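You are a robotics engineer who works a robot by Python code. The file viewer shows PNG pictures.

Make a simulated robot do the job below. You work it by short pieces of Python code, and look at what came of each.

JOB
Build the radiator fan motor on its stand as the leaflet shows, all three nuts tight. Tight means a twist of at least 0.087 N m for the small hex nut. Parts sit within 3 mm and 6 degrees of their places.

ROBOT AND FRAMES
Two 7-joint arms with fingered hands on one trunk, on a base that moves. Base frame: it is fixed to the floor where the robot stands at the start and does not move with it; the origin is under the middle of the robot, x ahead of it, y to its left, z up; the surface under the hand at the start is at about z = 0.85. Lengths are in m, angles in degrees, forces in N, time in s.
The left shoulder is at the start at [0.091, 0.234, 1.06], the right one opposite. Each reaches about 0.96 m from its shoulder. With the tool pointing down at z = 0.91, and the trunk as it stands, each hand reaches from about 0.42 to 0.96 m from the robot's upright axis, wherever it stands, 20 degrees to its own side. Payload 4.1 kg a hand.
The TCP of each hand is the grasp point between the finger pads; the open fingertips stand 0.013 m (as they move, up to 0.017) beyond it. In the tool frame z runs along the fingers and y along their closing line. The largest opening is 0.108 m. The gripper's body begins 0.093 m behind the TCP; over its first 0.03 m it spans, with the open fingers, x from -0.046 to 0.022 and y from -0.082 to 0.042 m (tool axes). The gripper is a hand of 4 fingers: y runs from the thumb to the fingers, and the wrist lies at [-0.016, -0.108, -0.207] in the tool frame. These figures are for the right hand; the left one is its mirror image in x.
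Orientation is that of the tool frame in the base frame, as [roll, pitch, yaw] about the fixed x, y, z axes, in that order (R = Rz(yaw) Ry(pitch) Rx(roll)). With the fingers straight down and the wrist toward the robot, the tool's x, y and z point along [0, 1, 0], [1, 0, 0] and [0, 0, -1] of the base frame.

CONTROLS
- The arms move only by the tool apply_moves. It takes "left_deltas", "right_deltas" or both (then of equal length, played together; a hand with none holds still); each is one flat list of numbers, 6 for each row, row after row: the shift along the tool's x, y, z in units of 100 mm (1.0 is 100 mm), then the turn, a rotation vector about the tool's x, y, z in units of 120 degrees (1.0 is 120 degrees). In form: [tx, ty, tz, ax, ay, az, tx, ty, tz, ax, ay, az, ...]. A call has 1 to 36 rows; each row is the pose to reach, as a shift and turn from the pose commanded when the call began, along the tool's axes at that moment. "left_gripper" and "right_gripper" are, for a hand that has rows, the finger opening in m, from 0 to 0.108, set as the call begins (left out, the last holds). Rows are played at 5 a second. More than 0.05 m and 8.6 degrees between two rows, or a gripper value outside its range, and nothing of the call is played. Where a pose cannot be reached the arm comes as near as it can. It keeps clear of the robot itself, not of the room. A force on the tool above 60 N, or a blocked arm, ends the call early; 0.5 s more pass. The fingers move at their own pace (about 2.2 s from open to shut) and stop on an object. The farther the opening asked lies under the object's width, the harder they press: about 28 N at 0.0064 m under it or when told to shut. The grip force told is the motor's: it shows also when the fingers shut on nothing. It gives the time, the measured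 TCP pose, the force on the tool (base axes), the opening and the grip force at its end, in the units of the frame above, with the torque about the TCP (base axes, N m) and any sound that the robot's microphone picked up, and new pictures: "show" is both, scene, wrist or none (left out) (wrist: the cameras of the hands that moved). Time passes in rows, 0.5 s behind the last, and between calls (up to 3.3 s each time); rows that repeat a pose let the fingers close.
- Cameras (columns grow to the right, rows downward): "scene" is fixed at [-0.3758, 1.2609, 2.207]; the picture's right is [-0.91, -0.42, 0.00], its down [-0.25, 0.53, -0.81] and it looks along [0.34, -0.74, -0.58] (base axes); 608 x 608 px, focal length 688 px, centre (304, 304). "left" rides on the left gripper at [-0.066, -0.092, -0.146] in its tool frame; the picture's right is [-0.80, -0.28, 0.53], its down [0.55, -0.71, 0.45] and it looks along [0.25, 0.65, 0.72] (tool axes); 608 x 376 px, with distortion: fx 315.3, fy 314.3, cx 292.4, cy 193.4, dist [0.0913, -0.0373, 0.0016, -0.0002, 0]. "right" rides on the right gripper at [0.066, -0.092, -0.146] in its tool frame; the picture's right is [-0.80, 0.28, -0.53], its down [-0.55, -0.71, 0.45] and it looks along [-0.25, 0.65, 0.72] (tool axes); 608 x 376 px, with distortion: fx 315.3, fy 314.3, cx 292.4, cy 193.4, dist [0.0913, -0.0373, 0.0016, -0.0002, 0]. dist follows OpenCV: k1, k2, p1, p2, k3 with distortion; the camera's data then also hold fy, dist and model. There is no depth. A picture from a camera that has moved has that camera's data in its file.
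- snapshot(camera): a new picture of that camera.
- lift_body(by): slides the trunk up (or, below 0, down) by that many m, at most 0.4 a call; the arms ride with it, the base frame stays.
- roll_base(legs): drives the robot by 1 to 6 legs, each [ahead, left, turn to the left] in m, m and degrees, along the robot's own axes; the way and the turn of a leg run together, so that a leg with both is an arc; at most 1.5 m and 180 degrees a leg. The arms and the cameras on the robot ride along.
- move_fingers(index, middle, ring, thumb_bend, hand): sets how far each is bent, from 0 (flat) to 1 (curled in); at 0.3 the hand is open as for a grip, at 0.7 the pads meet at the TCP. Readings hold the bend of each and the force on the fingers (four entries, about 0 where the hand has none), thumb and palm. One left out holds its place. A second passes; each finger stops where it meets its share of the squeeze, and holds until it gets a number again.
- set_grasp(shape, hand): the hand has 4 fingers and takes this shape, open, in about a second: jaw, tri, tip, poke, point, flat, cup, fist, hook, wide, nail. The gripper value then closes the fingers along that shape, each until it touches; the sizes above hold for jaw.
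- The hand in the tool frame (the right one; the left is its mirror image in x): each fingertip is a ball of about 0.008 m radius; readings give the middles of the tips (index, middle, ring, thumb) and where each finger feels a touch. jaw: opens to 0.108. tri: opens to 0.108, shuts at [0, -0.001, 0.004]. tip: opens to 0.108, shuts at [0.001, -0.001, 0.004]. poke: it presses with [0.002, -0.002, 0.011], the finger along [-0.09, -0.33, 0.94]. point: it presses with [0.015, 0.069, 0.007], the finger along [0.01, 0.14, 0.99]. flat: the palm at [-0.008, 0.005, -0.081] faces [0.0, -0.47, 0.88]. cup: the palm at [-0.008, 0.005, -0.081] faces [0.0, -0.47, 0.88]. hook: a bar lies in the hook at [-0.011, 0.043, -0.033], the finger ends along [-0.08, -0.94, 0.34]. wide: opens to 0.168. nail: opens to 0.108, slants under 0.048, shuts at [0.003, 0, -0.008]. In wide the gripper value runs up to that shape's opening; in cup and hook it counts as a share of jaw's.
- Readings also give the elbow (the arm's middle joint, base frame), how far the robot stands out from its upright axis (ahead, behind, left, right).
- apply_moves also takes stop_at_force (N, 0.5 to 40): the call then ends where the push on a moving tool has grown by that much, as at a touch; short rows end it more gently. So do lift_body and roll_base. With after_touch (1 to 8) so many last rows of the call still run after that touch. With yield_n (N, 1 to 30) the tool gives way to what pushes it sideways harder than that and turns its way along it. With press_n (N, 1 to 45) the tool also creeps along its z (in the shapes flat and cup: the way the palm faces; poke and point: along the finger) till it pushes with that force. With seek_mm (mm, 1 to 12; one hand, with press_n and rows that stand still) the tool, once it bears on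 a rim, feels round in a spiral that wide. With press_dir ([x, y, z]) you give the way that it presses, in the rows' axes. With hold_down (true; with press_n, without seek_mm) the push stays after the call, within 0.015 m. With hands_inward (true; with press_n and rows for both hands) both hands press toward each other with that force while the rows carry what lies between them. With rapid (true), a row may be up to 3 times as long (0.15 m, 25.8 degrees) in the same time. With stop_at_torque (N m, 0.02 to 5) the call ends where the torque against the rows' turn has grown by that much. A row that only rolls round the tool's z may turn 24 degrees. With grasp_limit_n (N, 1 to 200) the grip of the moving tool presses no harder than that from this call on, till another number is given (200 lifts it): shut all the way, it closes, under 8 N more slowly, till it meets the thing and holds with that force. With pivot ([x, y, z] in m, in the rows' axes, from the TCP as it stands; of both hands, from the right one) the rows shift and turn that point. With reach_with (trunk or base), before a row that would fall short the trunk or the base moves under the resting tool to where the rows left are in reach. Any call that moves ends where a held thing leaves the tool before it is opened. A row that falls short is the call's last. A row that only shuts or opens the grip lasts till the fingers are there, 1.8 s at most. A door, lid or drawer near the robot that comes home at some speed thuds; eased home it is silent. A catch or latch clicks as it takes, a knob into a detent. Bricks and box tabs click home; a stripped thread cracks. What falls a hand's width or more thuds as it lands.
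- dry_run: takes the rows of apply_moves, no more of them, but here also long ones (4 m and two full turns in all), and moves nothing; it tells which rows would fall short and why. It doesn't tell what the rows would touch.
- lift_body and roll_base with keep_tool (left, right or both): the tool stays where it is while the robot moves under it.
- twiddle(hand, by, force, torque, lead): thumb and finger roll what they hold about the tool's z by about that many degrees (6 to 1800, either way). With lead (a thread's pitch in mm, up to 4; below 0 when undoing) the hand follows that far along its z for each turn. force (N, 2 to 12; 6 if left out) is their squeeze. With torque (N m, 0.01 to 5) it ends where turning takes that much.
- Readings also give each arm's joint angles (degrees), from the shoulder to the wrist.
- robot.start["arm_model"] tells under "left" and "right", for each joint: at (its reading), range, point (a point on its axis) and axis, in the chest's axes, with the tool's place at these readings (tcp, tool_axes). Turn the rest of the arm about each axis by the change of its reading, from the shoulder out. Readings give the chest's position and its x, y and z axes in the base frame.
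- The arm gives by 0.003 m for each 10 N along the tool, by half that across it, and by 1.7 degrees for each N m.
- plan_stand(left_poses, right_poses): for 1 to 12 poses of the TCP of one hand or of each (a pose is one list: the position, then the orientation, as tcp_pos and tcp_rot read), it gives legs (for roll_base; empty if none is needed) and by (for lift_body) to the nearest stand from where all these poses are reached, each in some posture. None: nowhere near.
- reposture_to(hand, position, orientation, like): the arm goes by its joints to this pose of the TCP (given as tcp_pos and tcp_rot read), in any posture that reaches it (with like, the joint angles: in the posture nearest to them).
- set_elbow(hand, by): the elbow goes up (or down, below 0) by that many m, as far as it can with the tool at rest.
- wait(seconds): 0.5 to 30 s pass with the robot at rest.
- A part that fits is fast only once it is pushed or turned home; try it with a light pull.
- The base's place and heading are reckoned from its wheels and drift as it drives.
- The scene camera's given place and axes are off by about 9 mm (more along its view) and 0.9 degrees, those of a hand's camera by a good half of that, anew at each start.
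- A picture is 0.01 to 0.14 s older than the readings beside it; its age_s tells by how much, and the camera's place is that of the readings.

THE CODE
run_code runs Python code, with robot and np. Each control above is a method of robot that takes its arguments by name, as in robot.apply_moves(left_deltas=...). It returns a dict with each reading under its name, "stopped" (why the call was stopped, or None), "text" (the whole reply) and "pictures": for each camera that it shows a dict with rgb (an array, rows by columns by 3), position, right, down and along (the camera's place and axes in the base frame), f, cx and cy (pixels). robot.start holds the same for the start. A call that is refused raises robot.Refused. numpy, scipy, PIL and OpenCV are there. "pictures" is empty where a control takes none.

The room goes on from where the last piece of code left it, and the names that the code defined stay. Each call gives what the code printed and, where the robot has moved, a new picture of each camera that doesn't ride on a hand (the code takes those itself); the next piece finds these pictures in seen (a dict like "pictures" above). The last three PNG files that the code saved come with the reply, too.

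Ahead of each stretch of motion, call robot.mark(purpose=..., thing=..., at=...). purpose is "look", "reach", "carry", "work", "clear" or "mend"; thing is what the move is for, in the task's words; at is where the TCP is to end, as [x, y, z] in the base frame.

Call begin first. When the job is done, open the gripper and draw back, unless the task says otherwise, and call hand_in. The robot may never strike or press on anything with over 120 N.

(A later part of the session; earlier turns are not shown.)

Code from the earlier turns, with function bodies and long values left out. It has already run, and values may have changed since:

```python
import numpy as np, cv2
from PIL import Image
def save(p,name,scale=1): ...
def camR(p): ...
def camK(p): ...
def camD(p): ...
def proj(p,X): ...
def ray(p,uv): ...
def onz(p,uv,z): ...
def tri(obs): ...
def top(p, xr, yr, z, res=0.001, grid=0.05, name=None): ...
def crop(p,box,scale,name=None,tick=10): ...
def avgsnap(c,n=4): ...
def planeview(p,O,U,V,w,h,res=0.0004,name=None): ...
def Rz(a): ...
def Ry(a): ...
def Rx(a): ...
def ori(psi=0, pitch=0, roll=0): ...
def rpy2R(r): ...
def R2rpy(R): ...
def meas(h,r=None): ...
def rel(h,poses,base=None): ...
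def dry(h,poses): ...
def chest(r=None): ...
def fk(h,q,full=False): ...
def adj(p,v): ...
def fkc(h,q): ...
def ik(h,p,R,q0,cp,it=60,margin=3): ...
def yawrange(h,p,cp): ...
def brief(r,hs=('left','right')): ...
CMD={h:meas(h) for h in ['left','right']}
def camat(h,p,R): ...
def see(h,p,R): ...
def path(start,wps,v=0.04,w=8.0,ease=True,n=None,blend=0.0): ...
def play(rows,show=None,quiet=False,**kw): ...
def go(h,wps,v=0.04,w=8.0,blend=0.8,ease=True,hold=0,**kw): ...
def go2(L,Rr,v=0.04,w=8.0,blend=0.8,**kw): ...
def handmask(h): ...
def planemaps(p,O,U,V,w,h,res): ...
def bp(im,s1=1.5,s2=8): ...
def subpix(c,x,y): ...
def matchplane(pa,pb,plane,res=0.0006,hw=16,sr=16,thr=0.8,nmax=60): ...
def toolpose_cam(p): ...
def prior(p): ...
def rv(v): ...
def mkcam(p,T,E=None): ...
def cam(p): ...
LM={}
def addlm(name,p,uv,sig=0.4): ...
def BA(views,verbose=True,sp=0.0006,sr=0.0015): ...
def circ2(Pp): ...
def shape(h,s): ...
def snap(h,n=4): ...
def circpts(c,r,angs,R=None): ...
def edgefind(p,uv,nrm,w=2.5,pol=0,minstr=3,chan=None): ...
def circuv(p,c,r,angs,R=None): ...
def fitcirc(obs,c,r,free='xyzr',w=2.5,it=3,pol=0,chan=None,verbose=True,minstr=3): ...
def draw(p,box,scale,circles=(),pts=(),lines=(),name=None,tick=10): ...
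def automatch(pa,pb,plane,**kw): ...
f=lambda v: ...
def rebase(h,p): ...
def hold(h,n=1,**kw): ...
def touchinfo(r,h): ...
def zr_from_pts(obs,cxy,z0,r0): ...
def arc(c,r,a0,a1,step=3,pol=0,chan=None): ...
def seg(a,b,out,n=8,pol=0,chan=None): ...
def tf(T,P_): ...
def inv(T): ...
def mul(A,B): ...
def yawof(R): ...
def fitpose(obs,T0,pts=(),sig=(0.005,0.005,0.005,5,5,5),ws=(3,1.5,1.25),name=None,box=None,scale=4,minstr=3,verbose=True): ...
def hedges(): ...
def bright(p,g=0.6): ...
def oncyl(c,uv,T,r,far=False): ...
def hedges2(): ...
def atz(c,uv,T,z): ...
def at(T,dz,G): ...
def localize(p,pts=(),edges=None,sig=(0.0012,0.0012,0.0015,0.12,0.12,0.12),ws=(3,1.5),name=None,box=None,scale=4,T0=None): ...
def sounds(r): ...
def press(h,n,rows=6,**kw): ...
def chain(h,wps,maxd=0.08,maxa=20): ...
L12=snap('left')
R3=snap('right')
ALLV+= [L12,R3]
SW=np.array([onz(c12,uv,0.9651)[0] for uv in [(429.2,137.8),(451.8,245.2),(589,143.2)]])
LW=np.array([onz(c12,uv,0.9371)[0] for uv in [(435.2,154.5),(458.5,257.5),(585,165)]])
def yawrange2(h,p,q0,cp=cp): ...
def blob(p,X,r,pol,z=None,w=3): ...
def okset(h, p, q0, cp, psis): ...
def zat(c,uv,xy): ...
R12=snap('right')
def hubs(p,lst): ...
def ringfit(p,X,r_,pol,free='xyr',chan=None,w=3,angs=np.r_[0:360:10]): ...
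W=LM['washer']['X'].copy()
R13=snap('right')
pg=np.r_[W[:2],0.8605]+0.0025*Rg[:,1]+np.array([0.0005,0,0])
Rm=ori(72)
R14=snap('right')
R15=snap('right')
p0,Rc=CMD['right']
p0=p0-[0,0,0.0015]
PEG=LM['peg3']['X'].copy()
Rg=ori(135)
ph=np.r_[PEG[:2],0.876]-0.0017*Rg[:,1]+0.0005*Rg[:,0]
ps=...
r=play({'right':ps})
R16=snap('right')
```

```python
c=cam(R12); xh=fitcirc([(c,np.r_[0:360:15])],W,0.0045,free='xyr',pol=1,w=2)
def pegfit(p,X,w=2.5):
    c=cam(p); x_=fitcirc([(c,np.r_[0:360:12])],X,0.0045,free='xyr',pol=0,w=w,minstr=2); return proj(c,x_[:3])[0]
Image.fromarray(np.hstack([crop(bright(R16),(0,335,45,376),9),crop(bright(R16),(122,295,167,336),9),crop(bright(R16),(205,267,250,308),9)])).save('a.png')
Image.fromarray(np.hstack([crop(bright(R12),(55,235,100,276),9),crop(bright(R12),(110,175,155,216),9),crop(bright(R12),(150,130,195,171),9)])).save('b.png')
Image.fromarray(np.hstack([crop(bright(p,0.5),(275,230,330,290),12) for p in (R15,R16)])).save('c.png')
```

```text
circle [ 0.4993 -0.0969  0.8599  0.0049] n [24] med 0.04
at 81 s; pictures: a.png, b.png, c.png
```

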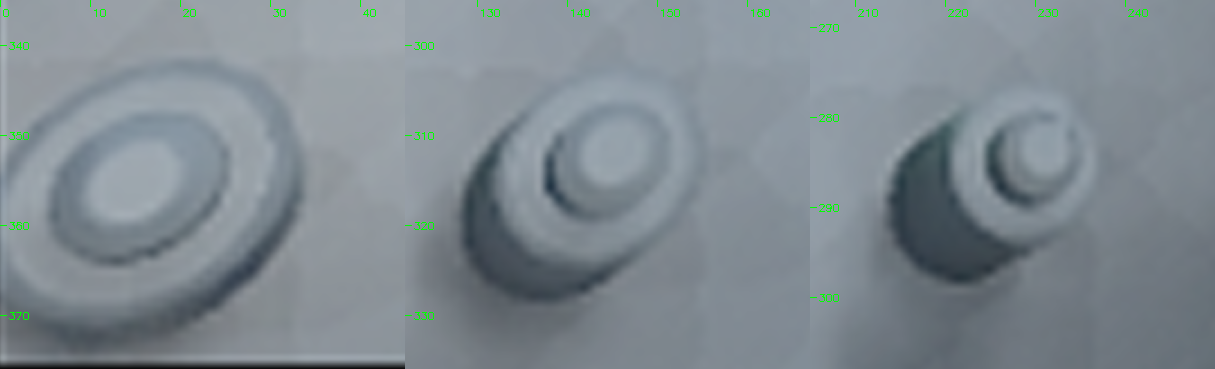

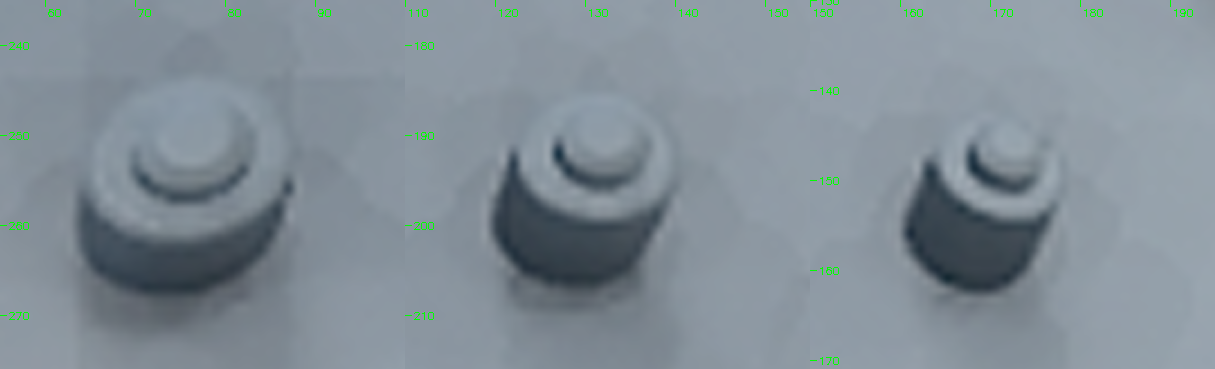

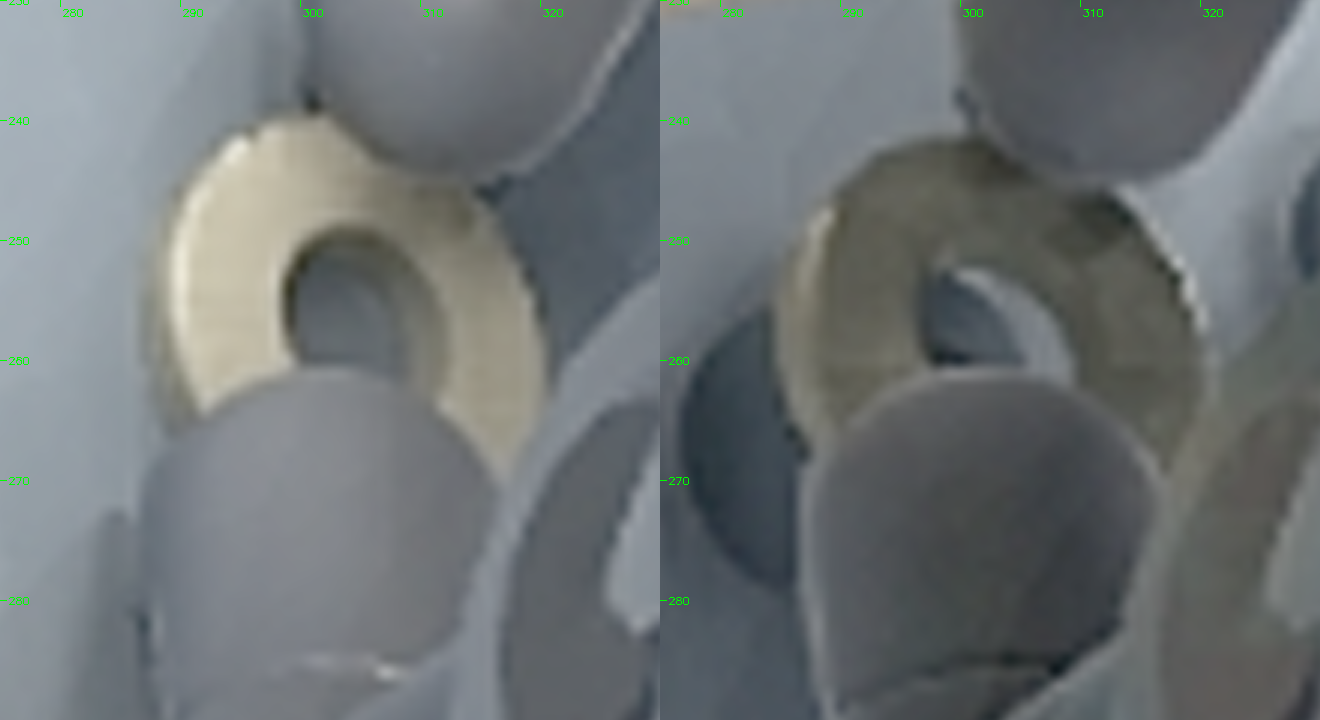

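```python
ALLV.append(R16)
for n,a,b in [('peg6t',(75.8,250.6),(14.7,355.2)),('peg5t',(131.5,190.3),(145.2,311.8)),('peg4t',(172.3,146.5),(230.2,283.7))]:
    addlm(n,R12,a); addlm(n,R16,b)
BA(ALLV,verbose=False)
for n in ['peg6t','peg5t','peg4t','peg3']: t=LM[n]; print(n,t['X'].round(4),[np.round(proj(cam(p),t['X'])[0]-uv,1).tolist() for p,uv in t['obs']])
def intool(p,uv,z):
    ct=mkcam(p,(np.zeros(3),np.eye(3))); d=ray(ct,uv)[0]; return ct['position']+d*(z-ct['position'][2])/d[2]
gw=intool(R16,(304.2,258),-0.0017); print(gw,intool(R15,(305.2,256),-0.003))
rebase('right',R16)
PEG=LM['peg3']['X'].copy(); Rg=ori(135)
pt=np.r_[PEG[:2],0.865+0.003]-Rg@gw; print(pt)
ps=[(pt+[0,0,d],Rg) for d in (0.007,0.005,0.003,0.001,-0.001,-0.002)]
r=play({'right':ps},stop_at_force=2); touchinfo(r,'right')
R17=snap('right'); draw(bright(cam(R17)),(250,200,350,320),8,[np.r_[PEG,0.0035],np.r_[PEG[:2],0.865,0.008]],name='a.png');
```

```text
peg6t [ 0.4028 -0.1389  0.8663] [[0.0, 0.0], [-0.0, -0.0]]
peg5t [ 0.4028 -0.0979  0.8648] [[0.1, 0.1], [-0.1, -0.1]]
peg4t [ 0.4033 -0.0577  0.8657] [[-0.3, -0.1], [0.1, 0.2]]
peg3 [ 0.4034 -0.0148  0.8684] [[0.2, -0.1], [-0.2, 0.3]]
[ 4.92756381e-04  2.74983872e-05 -1.70000000e-03] [ 0.00089991  0.00066361 -0.003     ]
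rebase right [-0.  -0.4  1.6] [ 0.07 -0.08  0.09]
[ 0.40375083 -0.01442313  0.8663    ]
  CMD reset to measured
t=83.0 stopped=stopped in row 6 (right hand): the force on the tool changed by as much as was asked; the commanded pose now lies on the row's line, as far along as the tool got
 right p=[0.4039, -0.0145, 0.8672] rpy=[180.0, 0.1, -135.0] psi=135.0 F=[0.2, 0.0, 1.7] T=[0.0, 0.03, -0.01] open=0.0127 gf=4.9 elbow=[0.4109, -0.4065, 1.1491] q=[97.0, 40.6, -79.8, 113.9, 129.9, -56.7, -54.0]
  right_touch: [[-0.0012, 0.0095, -0.0002], None, None, [-0.0031, -0.0095, -0.0011]]
  right joints allow a turn about the tool's z of: [40.0, -150.0]
  stopped in row 6 (right hand): the force on the tool changed by as much as was asked; the commanded pose now lies on the row's line, as far along as the tool got
  meas-cmd right [0. 0. 0.] [0. 0. 0.]
 tips [[0.0031, 0.0145, -0.0064], [-0.009, -0.0031, -0.0615], [-0.0271, -0.005, -0.07], [0.0014, -0.015, -0.0089]] ff [5.2, 0.0, 0.0, 0.0, 4.5, 0.1] bend [0.72, 1.0, 1.0, 0.29]
at 83 s; pictures: scene, a.png
```

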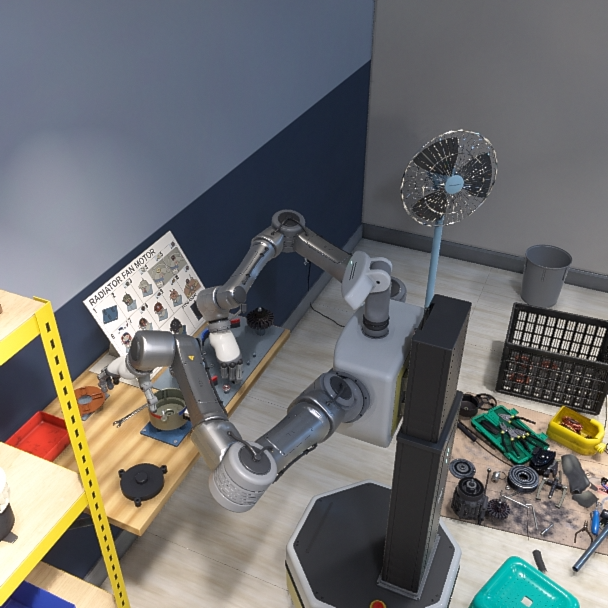

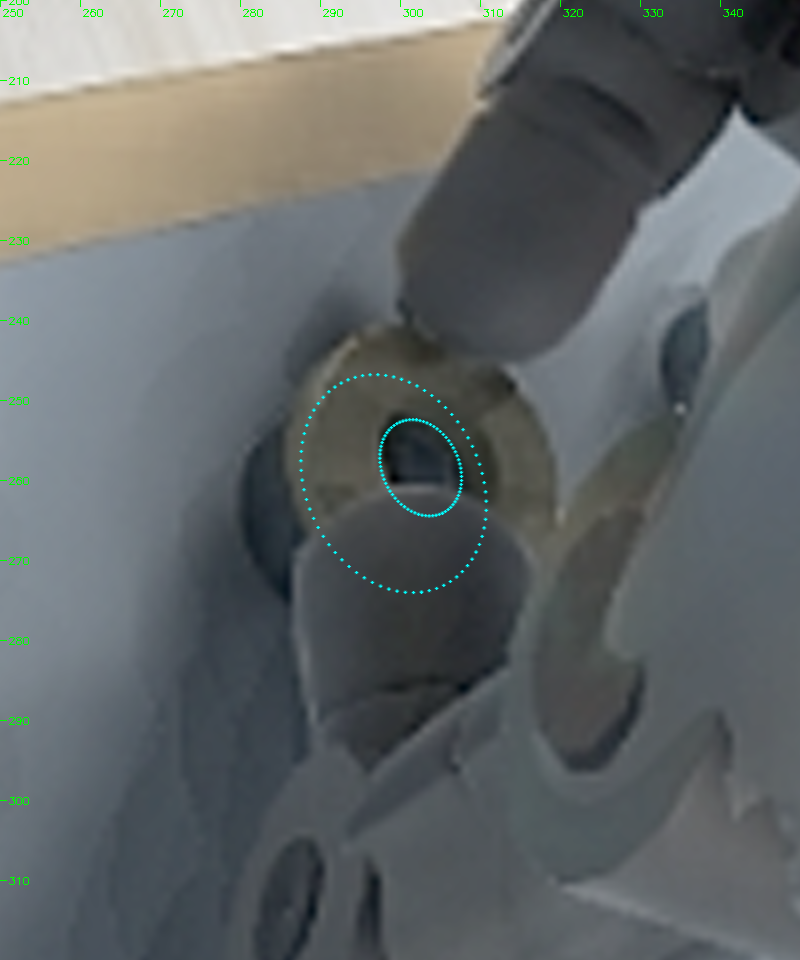

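```python
p0,Rc=CMD['right']; CMD['right']=(p0-[0,0,0.0007],Rc)
robot.mark(purpose='clear',thing='washer',at=(p0+[0,0,0.018]).tolist())
r=hold('right',1,right_gripper=0.03,quiet=True)
r=go('right',[(p0+[0,0,0.018],Rc)],v=0.012,ease=False,quiet=True)
robot.mark(purpose='reach',thing='washer',at=[0.404,-0.0145,0.8726])
r=shape('right','tip')
r=hold('right',1,right_gripper=0.034); touchinfo(r,'right')
R18=snap('right'); c=cam(R18)
xw=fitcirc([(c,np.r_[0:360:15])],np.r_[PEG[:2],0.869],0.0049,free='xy',pol=1,w=3)
draw(bright(c),(250,200,350,320),8,[xw,np.r_[xw[:3],0.0105]],name='a.png');
```

```text
right tip 0.1025 [[-0.0004, 0.0594, 0.0034], [-0.0082, -0.0043, -0.051], [-0.0267, -0.007, -0.0606], [-0.0077, -0.0594, 0.0018]] [0.31, 0.93, 0.95, 0.32]
t=88.9 stopped=None
 right p=[0.4028, -0.0133, 0.8854] rpy=[180.0, 0.1, -135.0] psi=135.0 F=[-0.2, 0.0, -0.2] T=[-0.03, -0.02, 0.02] open=0.0364 gf=0.1 elbow=[0.4111, -0.4098, 1.1556] q=[98.0, 41.2, -78.1, 113.8, 131.2, -58.2, -53.3]
  left_mean force: [0.08, 0.09, 0.05]
  right_mean force: [0.1, 0.19, 0.16]
  right joints allow a turn about the tool's z of: [40.0, -150.0]
  meas-cmd right [-1.1  1.2  0.2] [0. 0. 0.]
 tips [[0.0002, 0.0251, 0.0046], [-0.0094, -0.0041, -0.051], [-0.0268, -0.008, -0.0599], [-0.0017, -0.0241, 0.003]] ff [0.1, 0.0, 0.0, 0.0, 0.1, 0.0] bend [0.57, 0.93, 0.95, 0.56]
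circle [ 0.4038 -0.0137  0.869   0.0049] n [24] med 0.04
at 89 s; pictures: scene, a.png
```

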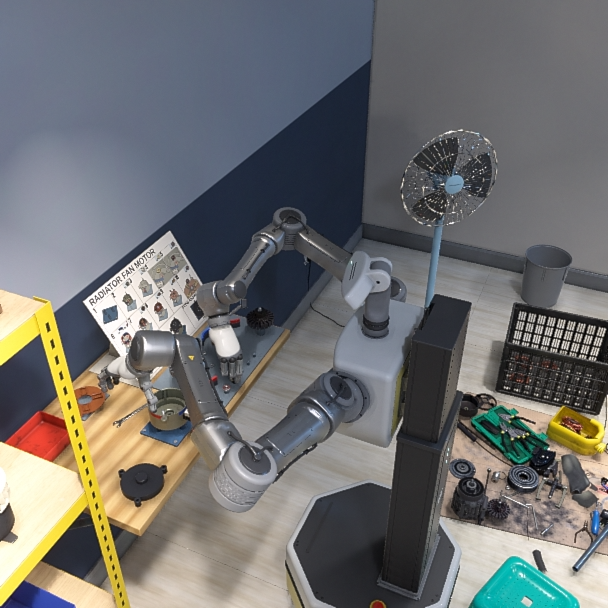

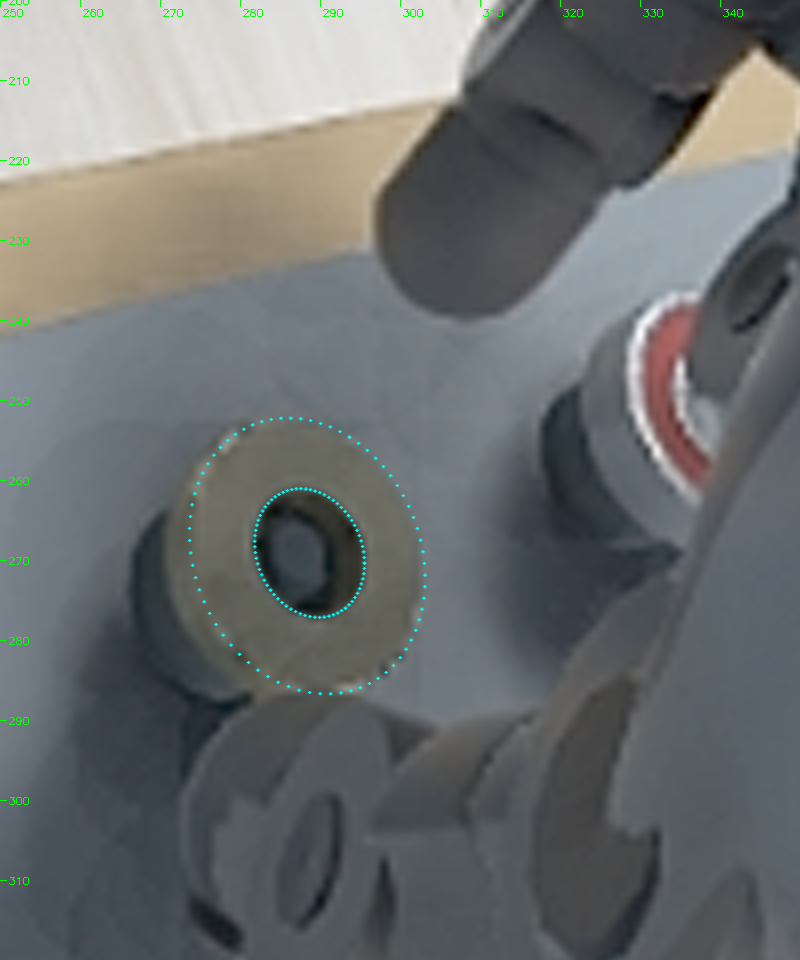

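```python
rebase('right',R18)
Rg=ori(135); pg=np.r_[xw[:2],0.8722]-Rg@np.array([-0.0004,-0.001,0])
r=go('right',[(pg,Rg)],v=0.008,ease=False,quiet=True)
r=hold('right',1,right_gripper=0.0,grasp_limit_n=8); touchinfo(r,'right')
R19=snap('right')
HC=np.array([0.4804,0.2008,0.9371])
robot.mark(purpose='carry',thing='washer',at=[0.4804,0.2018,0.908])
if r['right_opening']>0.012:
    ps=[(pg+[0,0,d],Rg) for d in (0.006,0.018)]
    ps+=path(ps[-1],[(pg+[0.005,0.02,0.09],ori(128)),((0.465,0.15,0.995),ori(105)),((0.4804,0.2018,0.99),ori(100)),((0.4804,0.2018,0.945),ori(100))],v=0.028,w=7.5,blend=0.8)
    print(dry('right',ps+[((0.4804,0.2018,0.905),ori(100))])[:200])
    r=play({'right':ps}); touchinfo(r,'right')
    R20=snap('right'); save(R20,'r.png',2); L16=snap('left'); save(L16,'l.png',2)
    Image.fromarray(np.hstack([crop(bright(p),(260,220,340,300),10) for p in (R19,R20)])).save('a.png')
```

```text
rebase right [-1.1  0.7  0.5] [-0.01 -0.03  0.02]
t=91.7 stopped=None
 right p=[0.4034, -0.0156, 0.8729] rpy=[180.0, -0.1, -134.9] psi=135.1 F=[0.4, -0.7, -0.3] T=[0.01, -0.01, -0.04] open=0.0178 gf=8.5 elbow=[0.4135, -0.4077, 1.1484] q=[96.9, 40.7, -78.9, 114.0, 129.9, -57.4, -53.3]
  left_mean force: [0.08, 0.04, 0.01]
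  right_mean force: [-0.02, -0.02, -0.03]
  right_touch: [[0.0011, 0.0094, 0.0043], None, None, [0.0008, -0.0123, 0.0038]]
  right joints allow a turn about the tool's z of: [40.0, -150.0]
  meas-cmd right [ 0.6 -2.4  0.7] [-0.07  0.07  0.1 ]
 tips [[0.0016, 0.014, 0.0039], [-0.0095, -0.0039, -0.0568], [-0.0266, -0.0064, -0.0646], [-0.0002, -0.0171, 0.0025]] ff [6.7, 0.0, 0.0, 0.1, 6.7, 0.1] bend [0.65, 0.96, 0.98, 0.63]
every row is in reach
right fingertips at the last pose, as now bent (base frame): [[0.478, 0.215, 0.901], [0.492, 0.199, 0.962], [0.509, 0.199, 0.97], [0.484, 0.184, 0.902]]
t=95.2 stopped=None
 right p=[0.4793, 0.2018, 0.9436] rpy=[180.0, -0.4, -170.0] psi=100.0 F=[-0.3, -0.2, -0.1] T=[-0.01, 0.02, 0.03] open=0.0178 gf=8.3 elbow=[0.3986, -0.2205, 1.2128] q=[114.4, 16.9, -85.5, 83.4, 127.3, -43.9, -20.0]
  right_touch: [[0.0016, 0.0093, 0.0035], None, None, [-0.0009, -0.0113, 0.0032]]
  right joints allow a turn about the tool's z of: [30.0, -50.0]
  meas-cmd right [-1.1  0.  -1.4] [-0.07  0.39 -0.  ]
 tips [[0.0016, 0.014, 0.0039], [-0.009, -0.0021, -0.0637], [-0.026, -0.0048, -0.0714], [-0.0002, -0.0173, 0.0021]] ff [6.8, 0.0, 0.0, 0.0, 6.8, 0.1] bend [0.65, 1.0, 1.0, 0.62]
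at 95 s; pictures: scene, r.png, l.png, a.png
```

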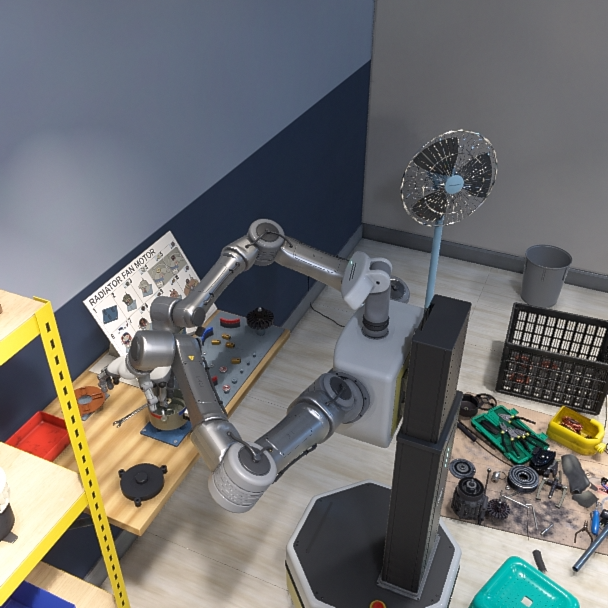

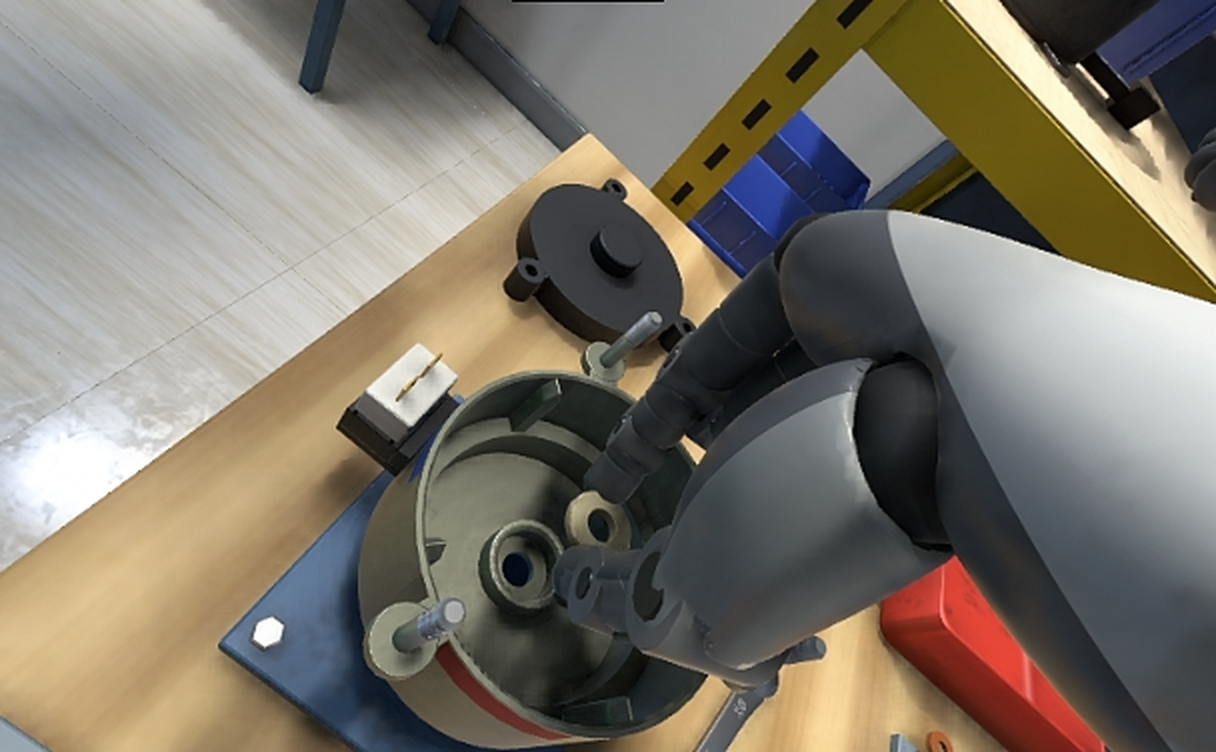

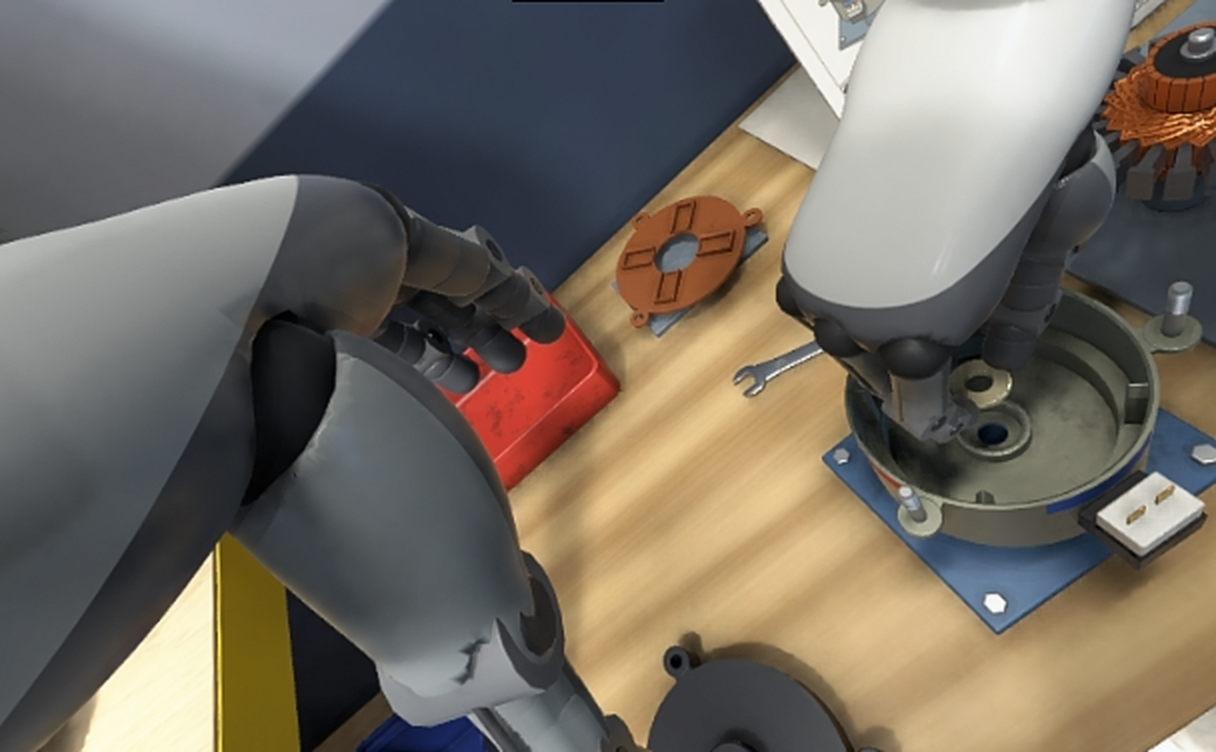

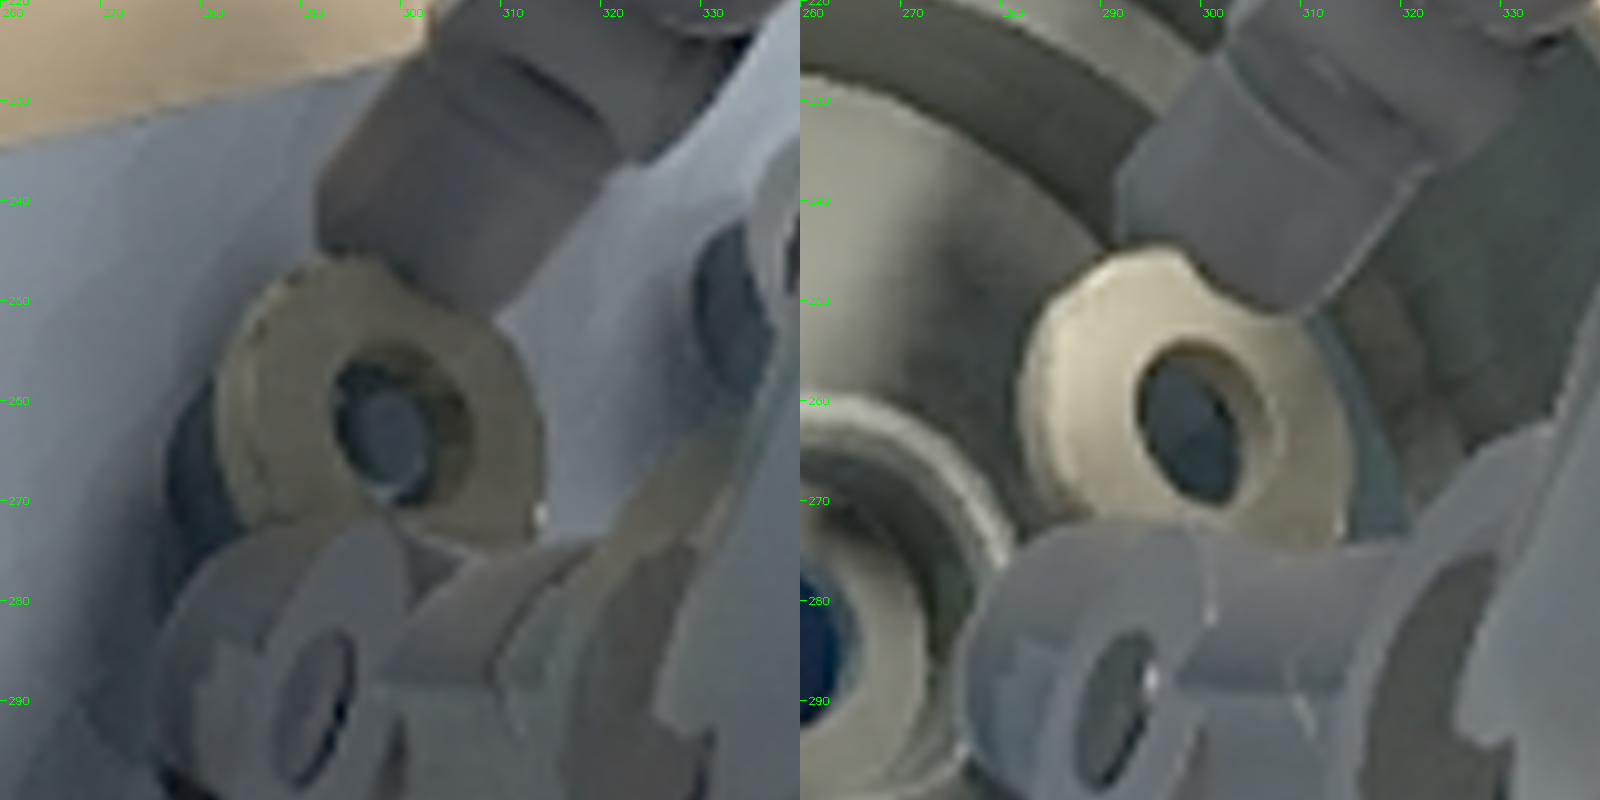

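```python
draw(bright(cam(R20)),(100,145,350,376),5,[np.r_[HC,0.0518],np.r_[HC[:2],0.8968,0.0144]],pts=list(SW)+list(LW)+[LM['bFR']['X']],name='a.png')
c16=mkcam(L16,L12['Tfit'])
draw(bright(c16),(455,165,535,245),12,[np.r_[HC[:2],0.8968,0.0144],np.r_[HC[:2],0.887,0.0053]],name='b.png');
```

```text
at 95 s; pictures: a.png, b.png
```

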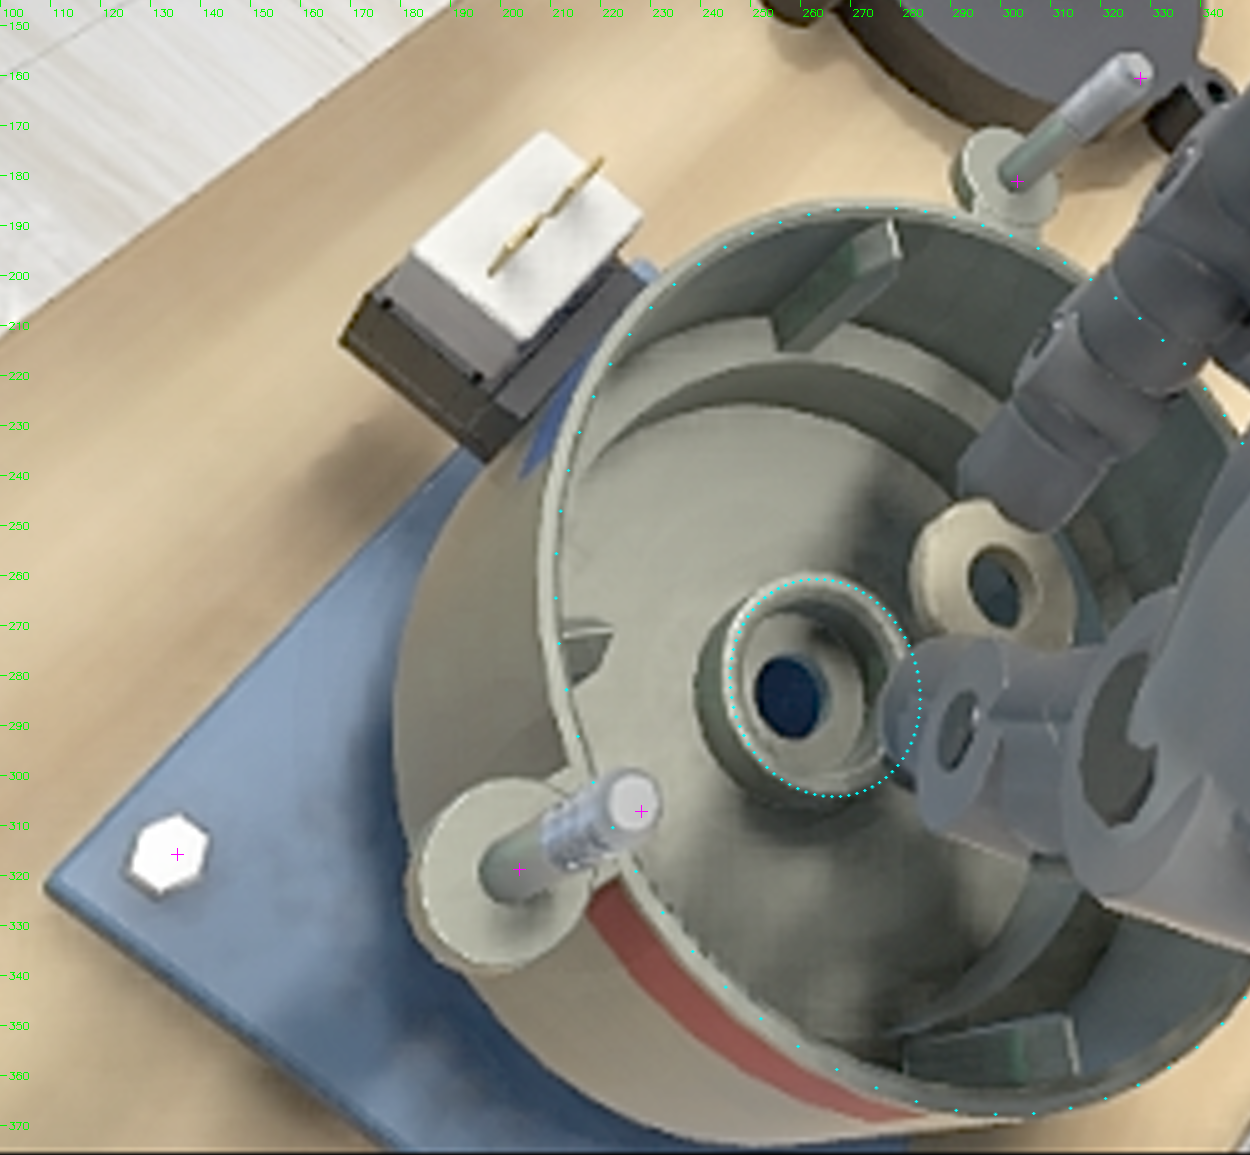

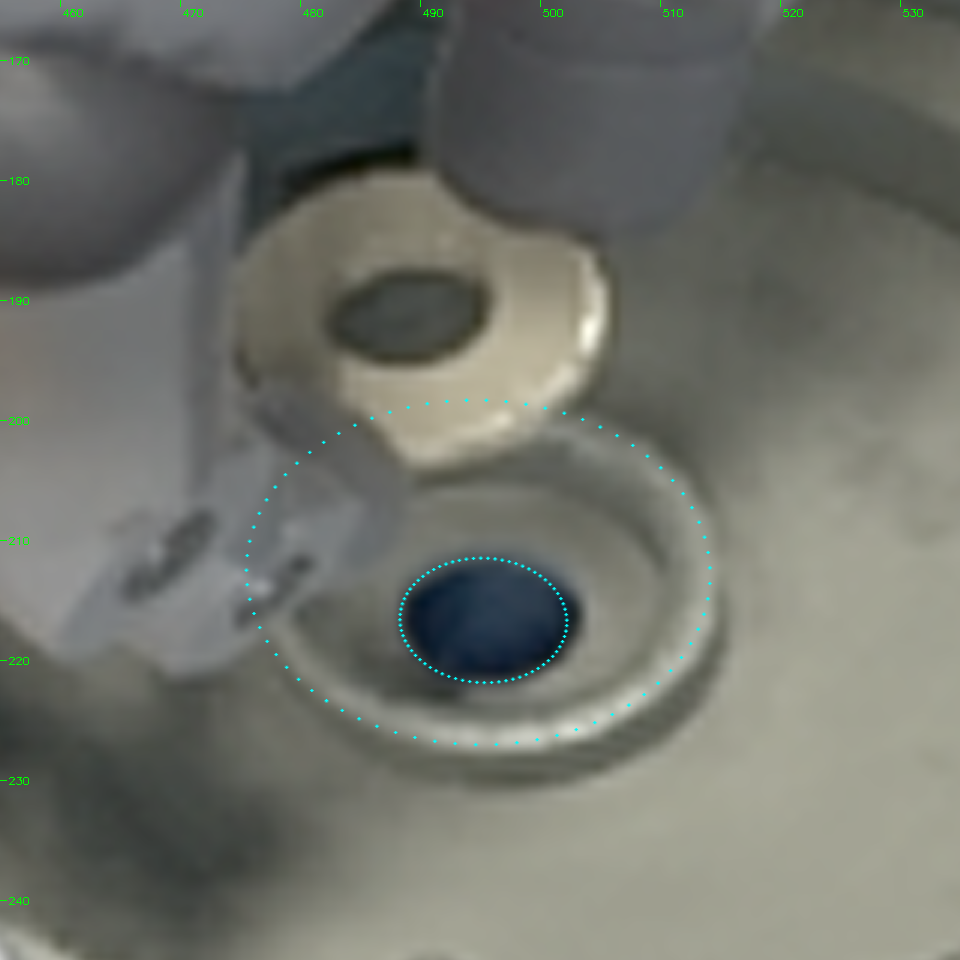

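```python
ALLV.append(R20)
for n,uv in [('sL',(327.3,158.3)),('sR',(226.6,305)),('bFR',(133.8,315.3)),('lR',(201.5,319.5))]: addlm(n,R20,uv)
addlm('lL',R20,(302.3,180.5),0.6); addlm('lL',L12,(458.5,257.5),0.6)
BA(ALLV,verbose=False)
for n in ['s0','sL','sR','lR','lL','bFR']: t=LM[n]; print(n,t['X'].round(4),[np.round(proj(cam(p),t['X'])[0]-uv,1).tolist() for p,uv in t['obs']])
SW=np.array([LM[k]['X'] for k in ['s0','sL','sR']]); print(circ2(SW))
def shiftto(p,ref,box):
    g=lambda q:bp(cv2.cvtColor(q['rgb'],cv2.COLOR_RGB2GRAY).astype(np.float32),0.7,5)
    x0,y0,x1,y1=box; c=cv2.matchTemplate(g(p)[max(y0-5,0):y1+5,x0-5:x1+5],g(ref)[y0:y1,x0:x1],cv2.TM_CCOEFF_NORMED); _,mx,_,loc=cv2.minMaxLoc(c); s=subpix(c,*loc)
    return np.array(s)-5,mx
def leftcam(p,boxes=((480,290,515,322),(405,218,432,240)),ref=None):
    ref=ref or L12; c=dict(cam(ref)); sh=[shiftto(p,ref,b) for b in boxes]; d=np.mean([s for s,m in sh if m>0.7],0); print('left shift',[(s.round(2),round(m,2)) for s,m in sh])
    c['rgb']=p['rgb']; c['cx']=c['cx']+d[0]; c['cy']=c['cy']+d[1]; return c
c16=leftcam(L16); c20=cam(R20); c12=cam(L12)
pk=fitcirc([(c12,np.r_[100:260:8]),(c20,np.r_[130:300:8])],(0.4804,0.2008,0.8968),0.0142,pol=-1,w=2)
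ho=fitcirc([(c12,np.r_[0:360:15]),(c20,np.r_[0:360:15])],(0.4804,0.2008,0.887),0.0053,pol=1,w=2)
wa=fitcirc([(c16,np.r_[0:360:15]),(c20,np.r_[130:300:10])],tri([(c16,(488.9,191.3)),(c20,(300.8,262.2))])[0],0.0049,free='xyz',pol=1,w=1.5)
print(tri([(c16,(488.9,191.3)),(c20,(300.8,262.2))]),tf(inv(c20['T']),wa[:3]))
Image.fromarray(np.hstack([draw(bright(c16),(465,170,525,240),11,[pk,ho,wa]),draw(bright(c20),(235,240,320,310),11,[pk,ho,wa])])).save('a.png')
```

```text
s0 [0.5411 0.1998 0.9655] [[-0.0, -0.1], [-0.0, -0.0]]
sL [0.4547 0.2564 0.9666] [[0.1, 0.1], [0.2, 0.1]]
sR [0.4535 0.1461 0.966 ] [[0.0, 0.2], [0.4, -0.4], [-0.1, 0.1]]
lR [0.4536 0.1456 0.9374] [[-0.0, -0.4], [-0.2, 0.7], [0.1, -0.2]]
lL [0.4548 0.2565 0.9374] [[0.0, 0.0], [0.0, 0.0]]
bFR [0.4308 0.1479 0.8607] [[0.1, 0.3], [0.0, -0.1], [0.1, -0.1], [-0.0, -0.0], [0.1, 0.2]]
(array([0.48015353, 0.20093062]), np.float64(0.06099356936931838), np.float64(2.2423831288321377e-16))
left shift [(array([ 0.39, -0.35], dtype=float32), 0.97), (array([ 0.34, -0.17], dtype=float32), 0.95)]
circle [0.48   0.2012 0.8966 0.0145] n [20, 22] med 0.12
circle [0.4799 0.2009 0.8882 0.0058] n [24, 21] med 0.1
circle [0.4808 0.2011 0.941  0.0049] n [16, 17] med 0.12
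(array([0.48074044, 0.2014697 , 0.94029431]), [array([-0.5, -0.4]), array([-0.8, -0.4])]) [[-0.00040129 -0.000508    0.00291208]]
at 95 s; pictures: a.png
```

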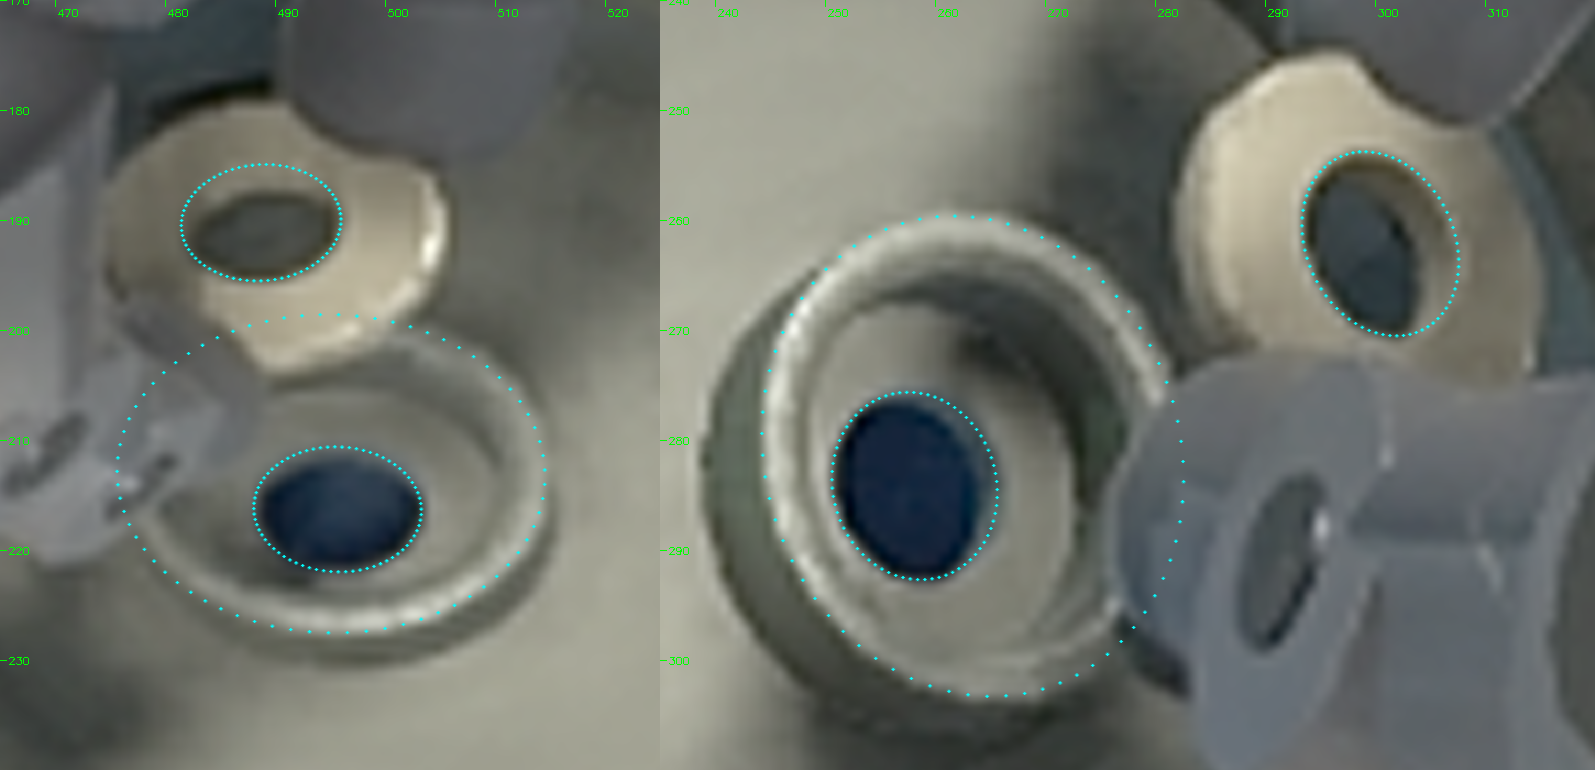

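```python
rebase('right',R20)
HC=np.array([0.4801,0.2010,0.9374])
gw=tf(inv(c20['T']),wa[:3])[0]; Rg=ori(100)
pt=np.r_[HC[:2],0.9045]-Rg@gw; print(pt)
ps=[(pt+[0,0,d],Rg) for d in (0.03,0.024,0.018,0.013,0.008,0.004,0.001,-0.001,-0.003)]
r=play({'right':ps},stop_at_force=2.5); touchinfo(r,'right')
R21=snap('right'); L17=snap('left'); c17=leftcam(L17)
Image.fromarray(np.hstack([draw(bright(c17),(455,170,535,250),10,[pk]),draw(bright(cam(R21)),(250,225,330,305),10,[pk])])).save('a.png')
save(bright(R21),'r.png',2)
```

```text
rebase right [-0.1 -0.3 -1.1] [-0.05  0.28 -0.01]
[0.47961659 0.2014306  0.90741208]
  CMD reset to measured
t=97.7 stopped=stopped in row 9 (right hand): the force on the tool changed by as much as was asked; the commanded pose now lies on the row's line, as far along as the tool got
 right p=[0.48, 0.2025, 0.9092] rpy=[179.9, 0.0, -170.0] psi=100.0 F=[-0.5, 0.5, 1.2] T=[0.01, 0.02, 0.0] open=0.0182 gf=8.2 elbow=[0.4047, -0.2205, 1.1966] q=[112.2, 15.9, -87.5, 84.6, 124.6, -40.8, -19.4]
  right_touch: [[0.0008, 0.0092, 0.0052], None, None, [0.0001, -0.0102, 0.0025]]
  right joints allow a turn about the tool's z of: [30.0, -60.0]
  stopped in row 9 (right hand): the force on the tool changed by as much as was asked; the commanded pose now lies on the row's line, as far along as the tool got
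  meas-cmd right [0. 0. 0.] [0. 0. 0.]
 tips [[0.0016, 0.014, 0.0039], [-0.009, -0.0021, -0.0637], [-0.026, -0.0048, -0.0714], [-0.0002, -0.0173, 0.0021]] ff [8.1, 0.1, 0.0, 0.0, 6.7, 0.1] bend [0.65, 1.0, 1.0, 0.62]
left shift [(array([ 0.4 , -0.06], dtype=float32), 0.98), (array([0.36, 0.02], dtype=float32), 0.95)]
at 98 s; pictures: scene, a.png, r.png
```

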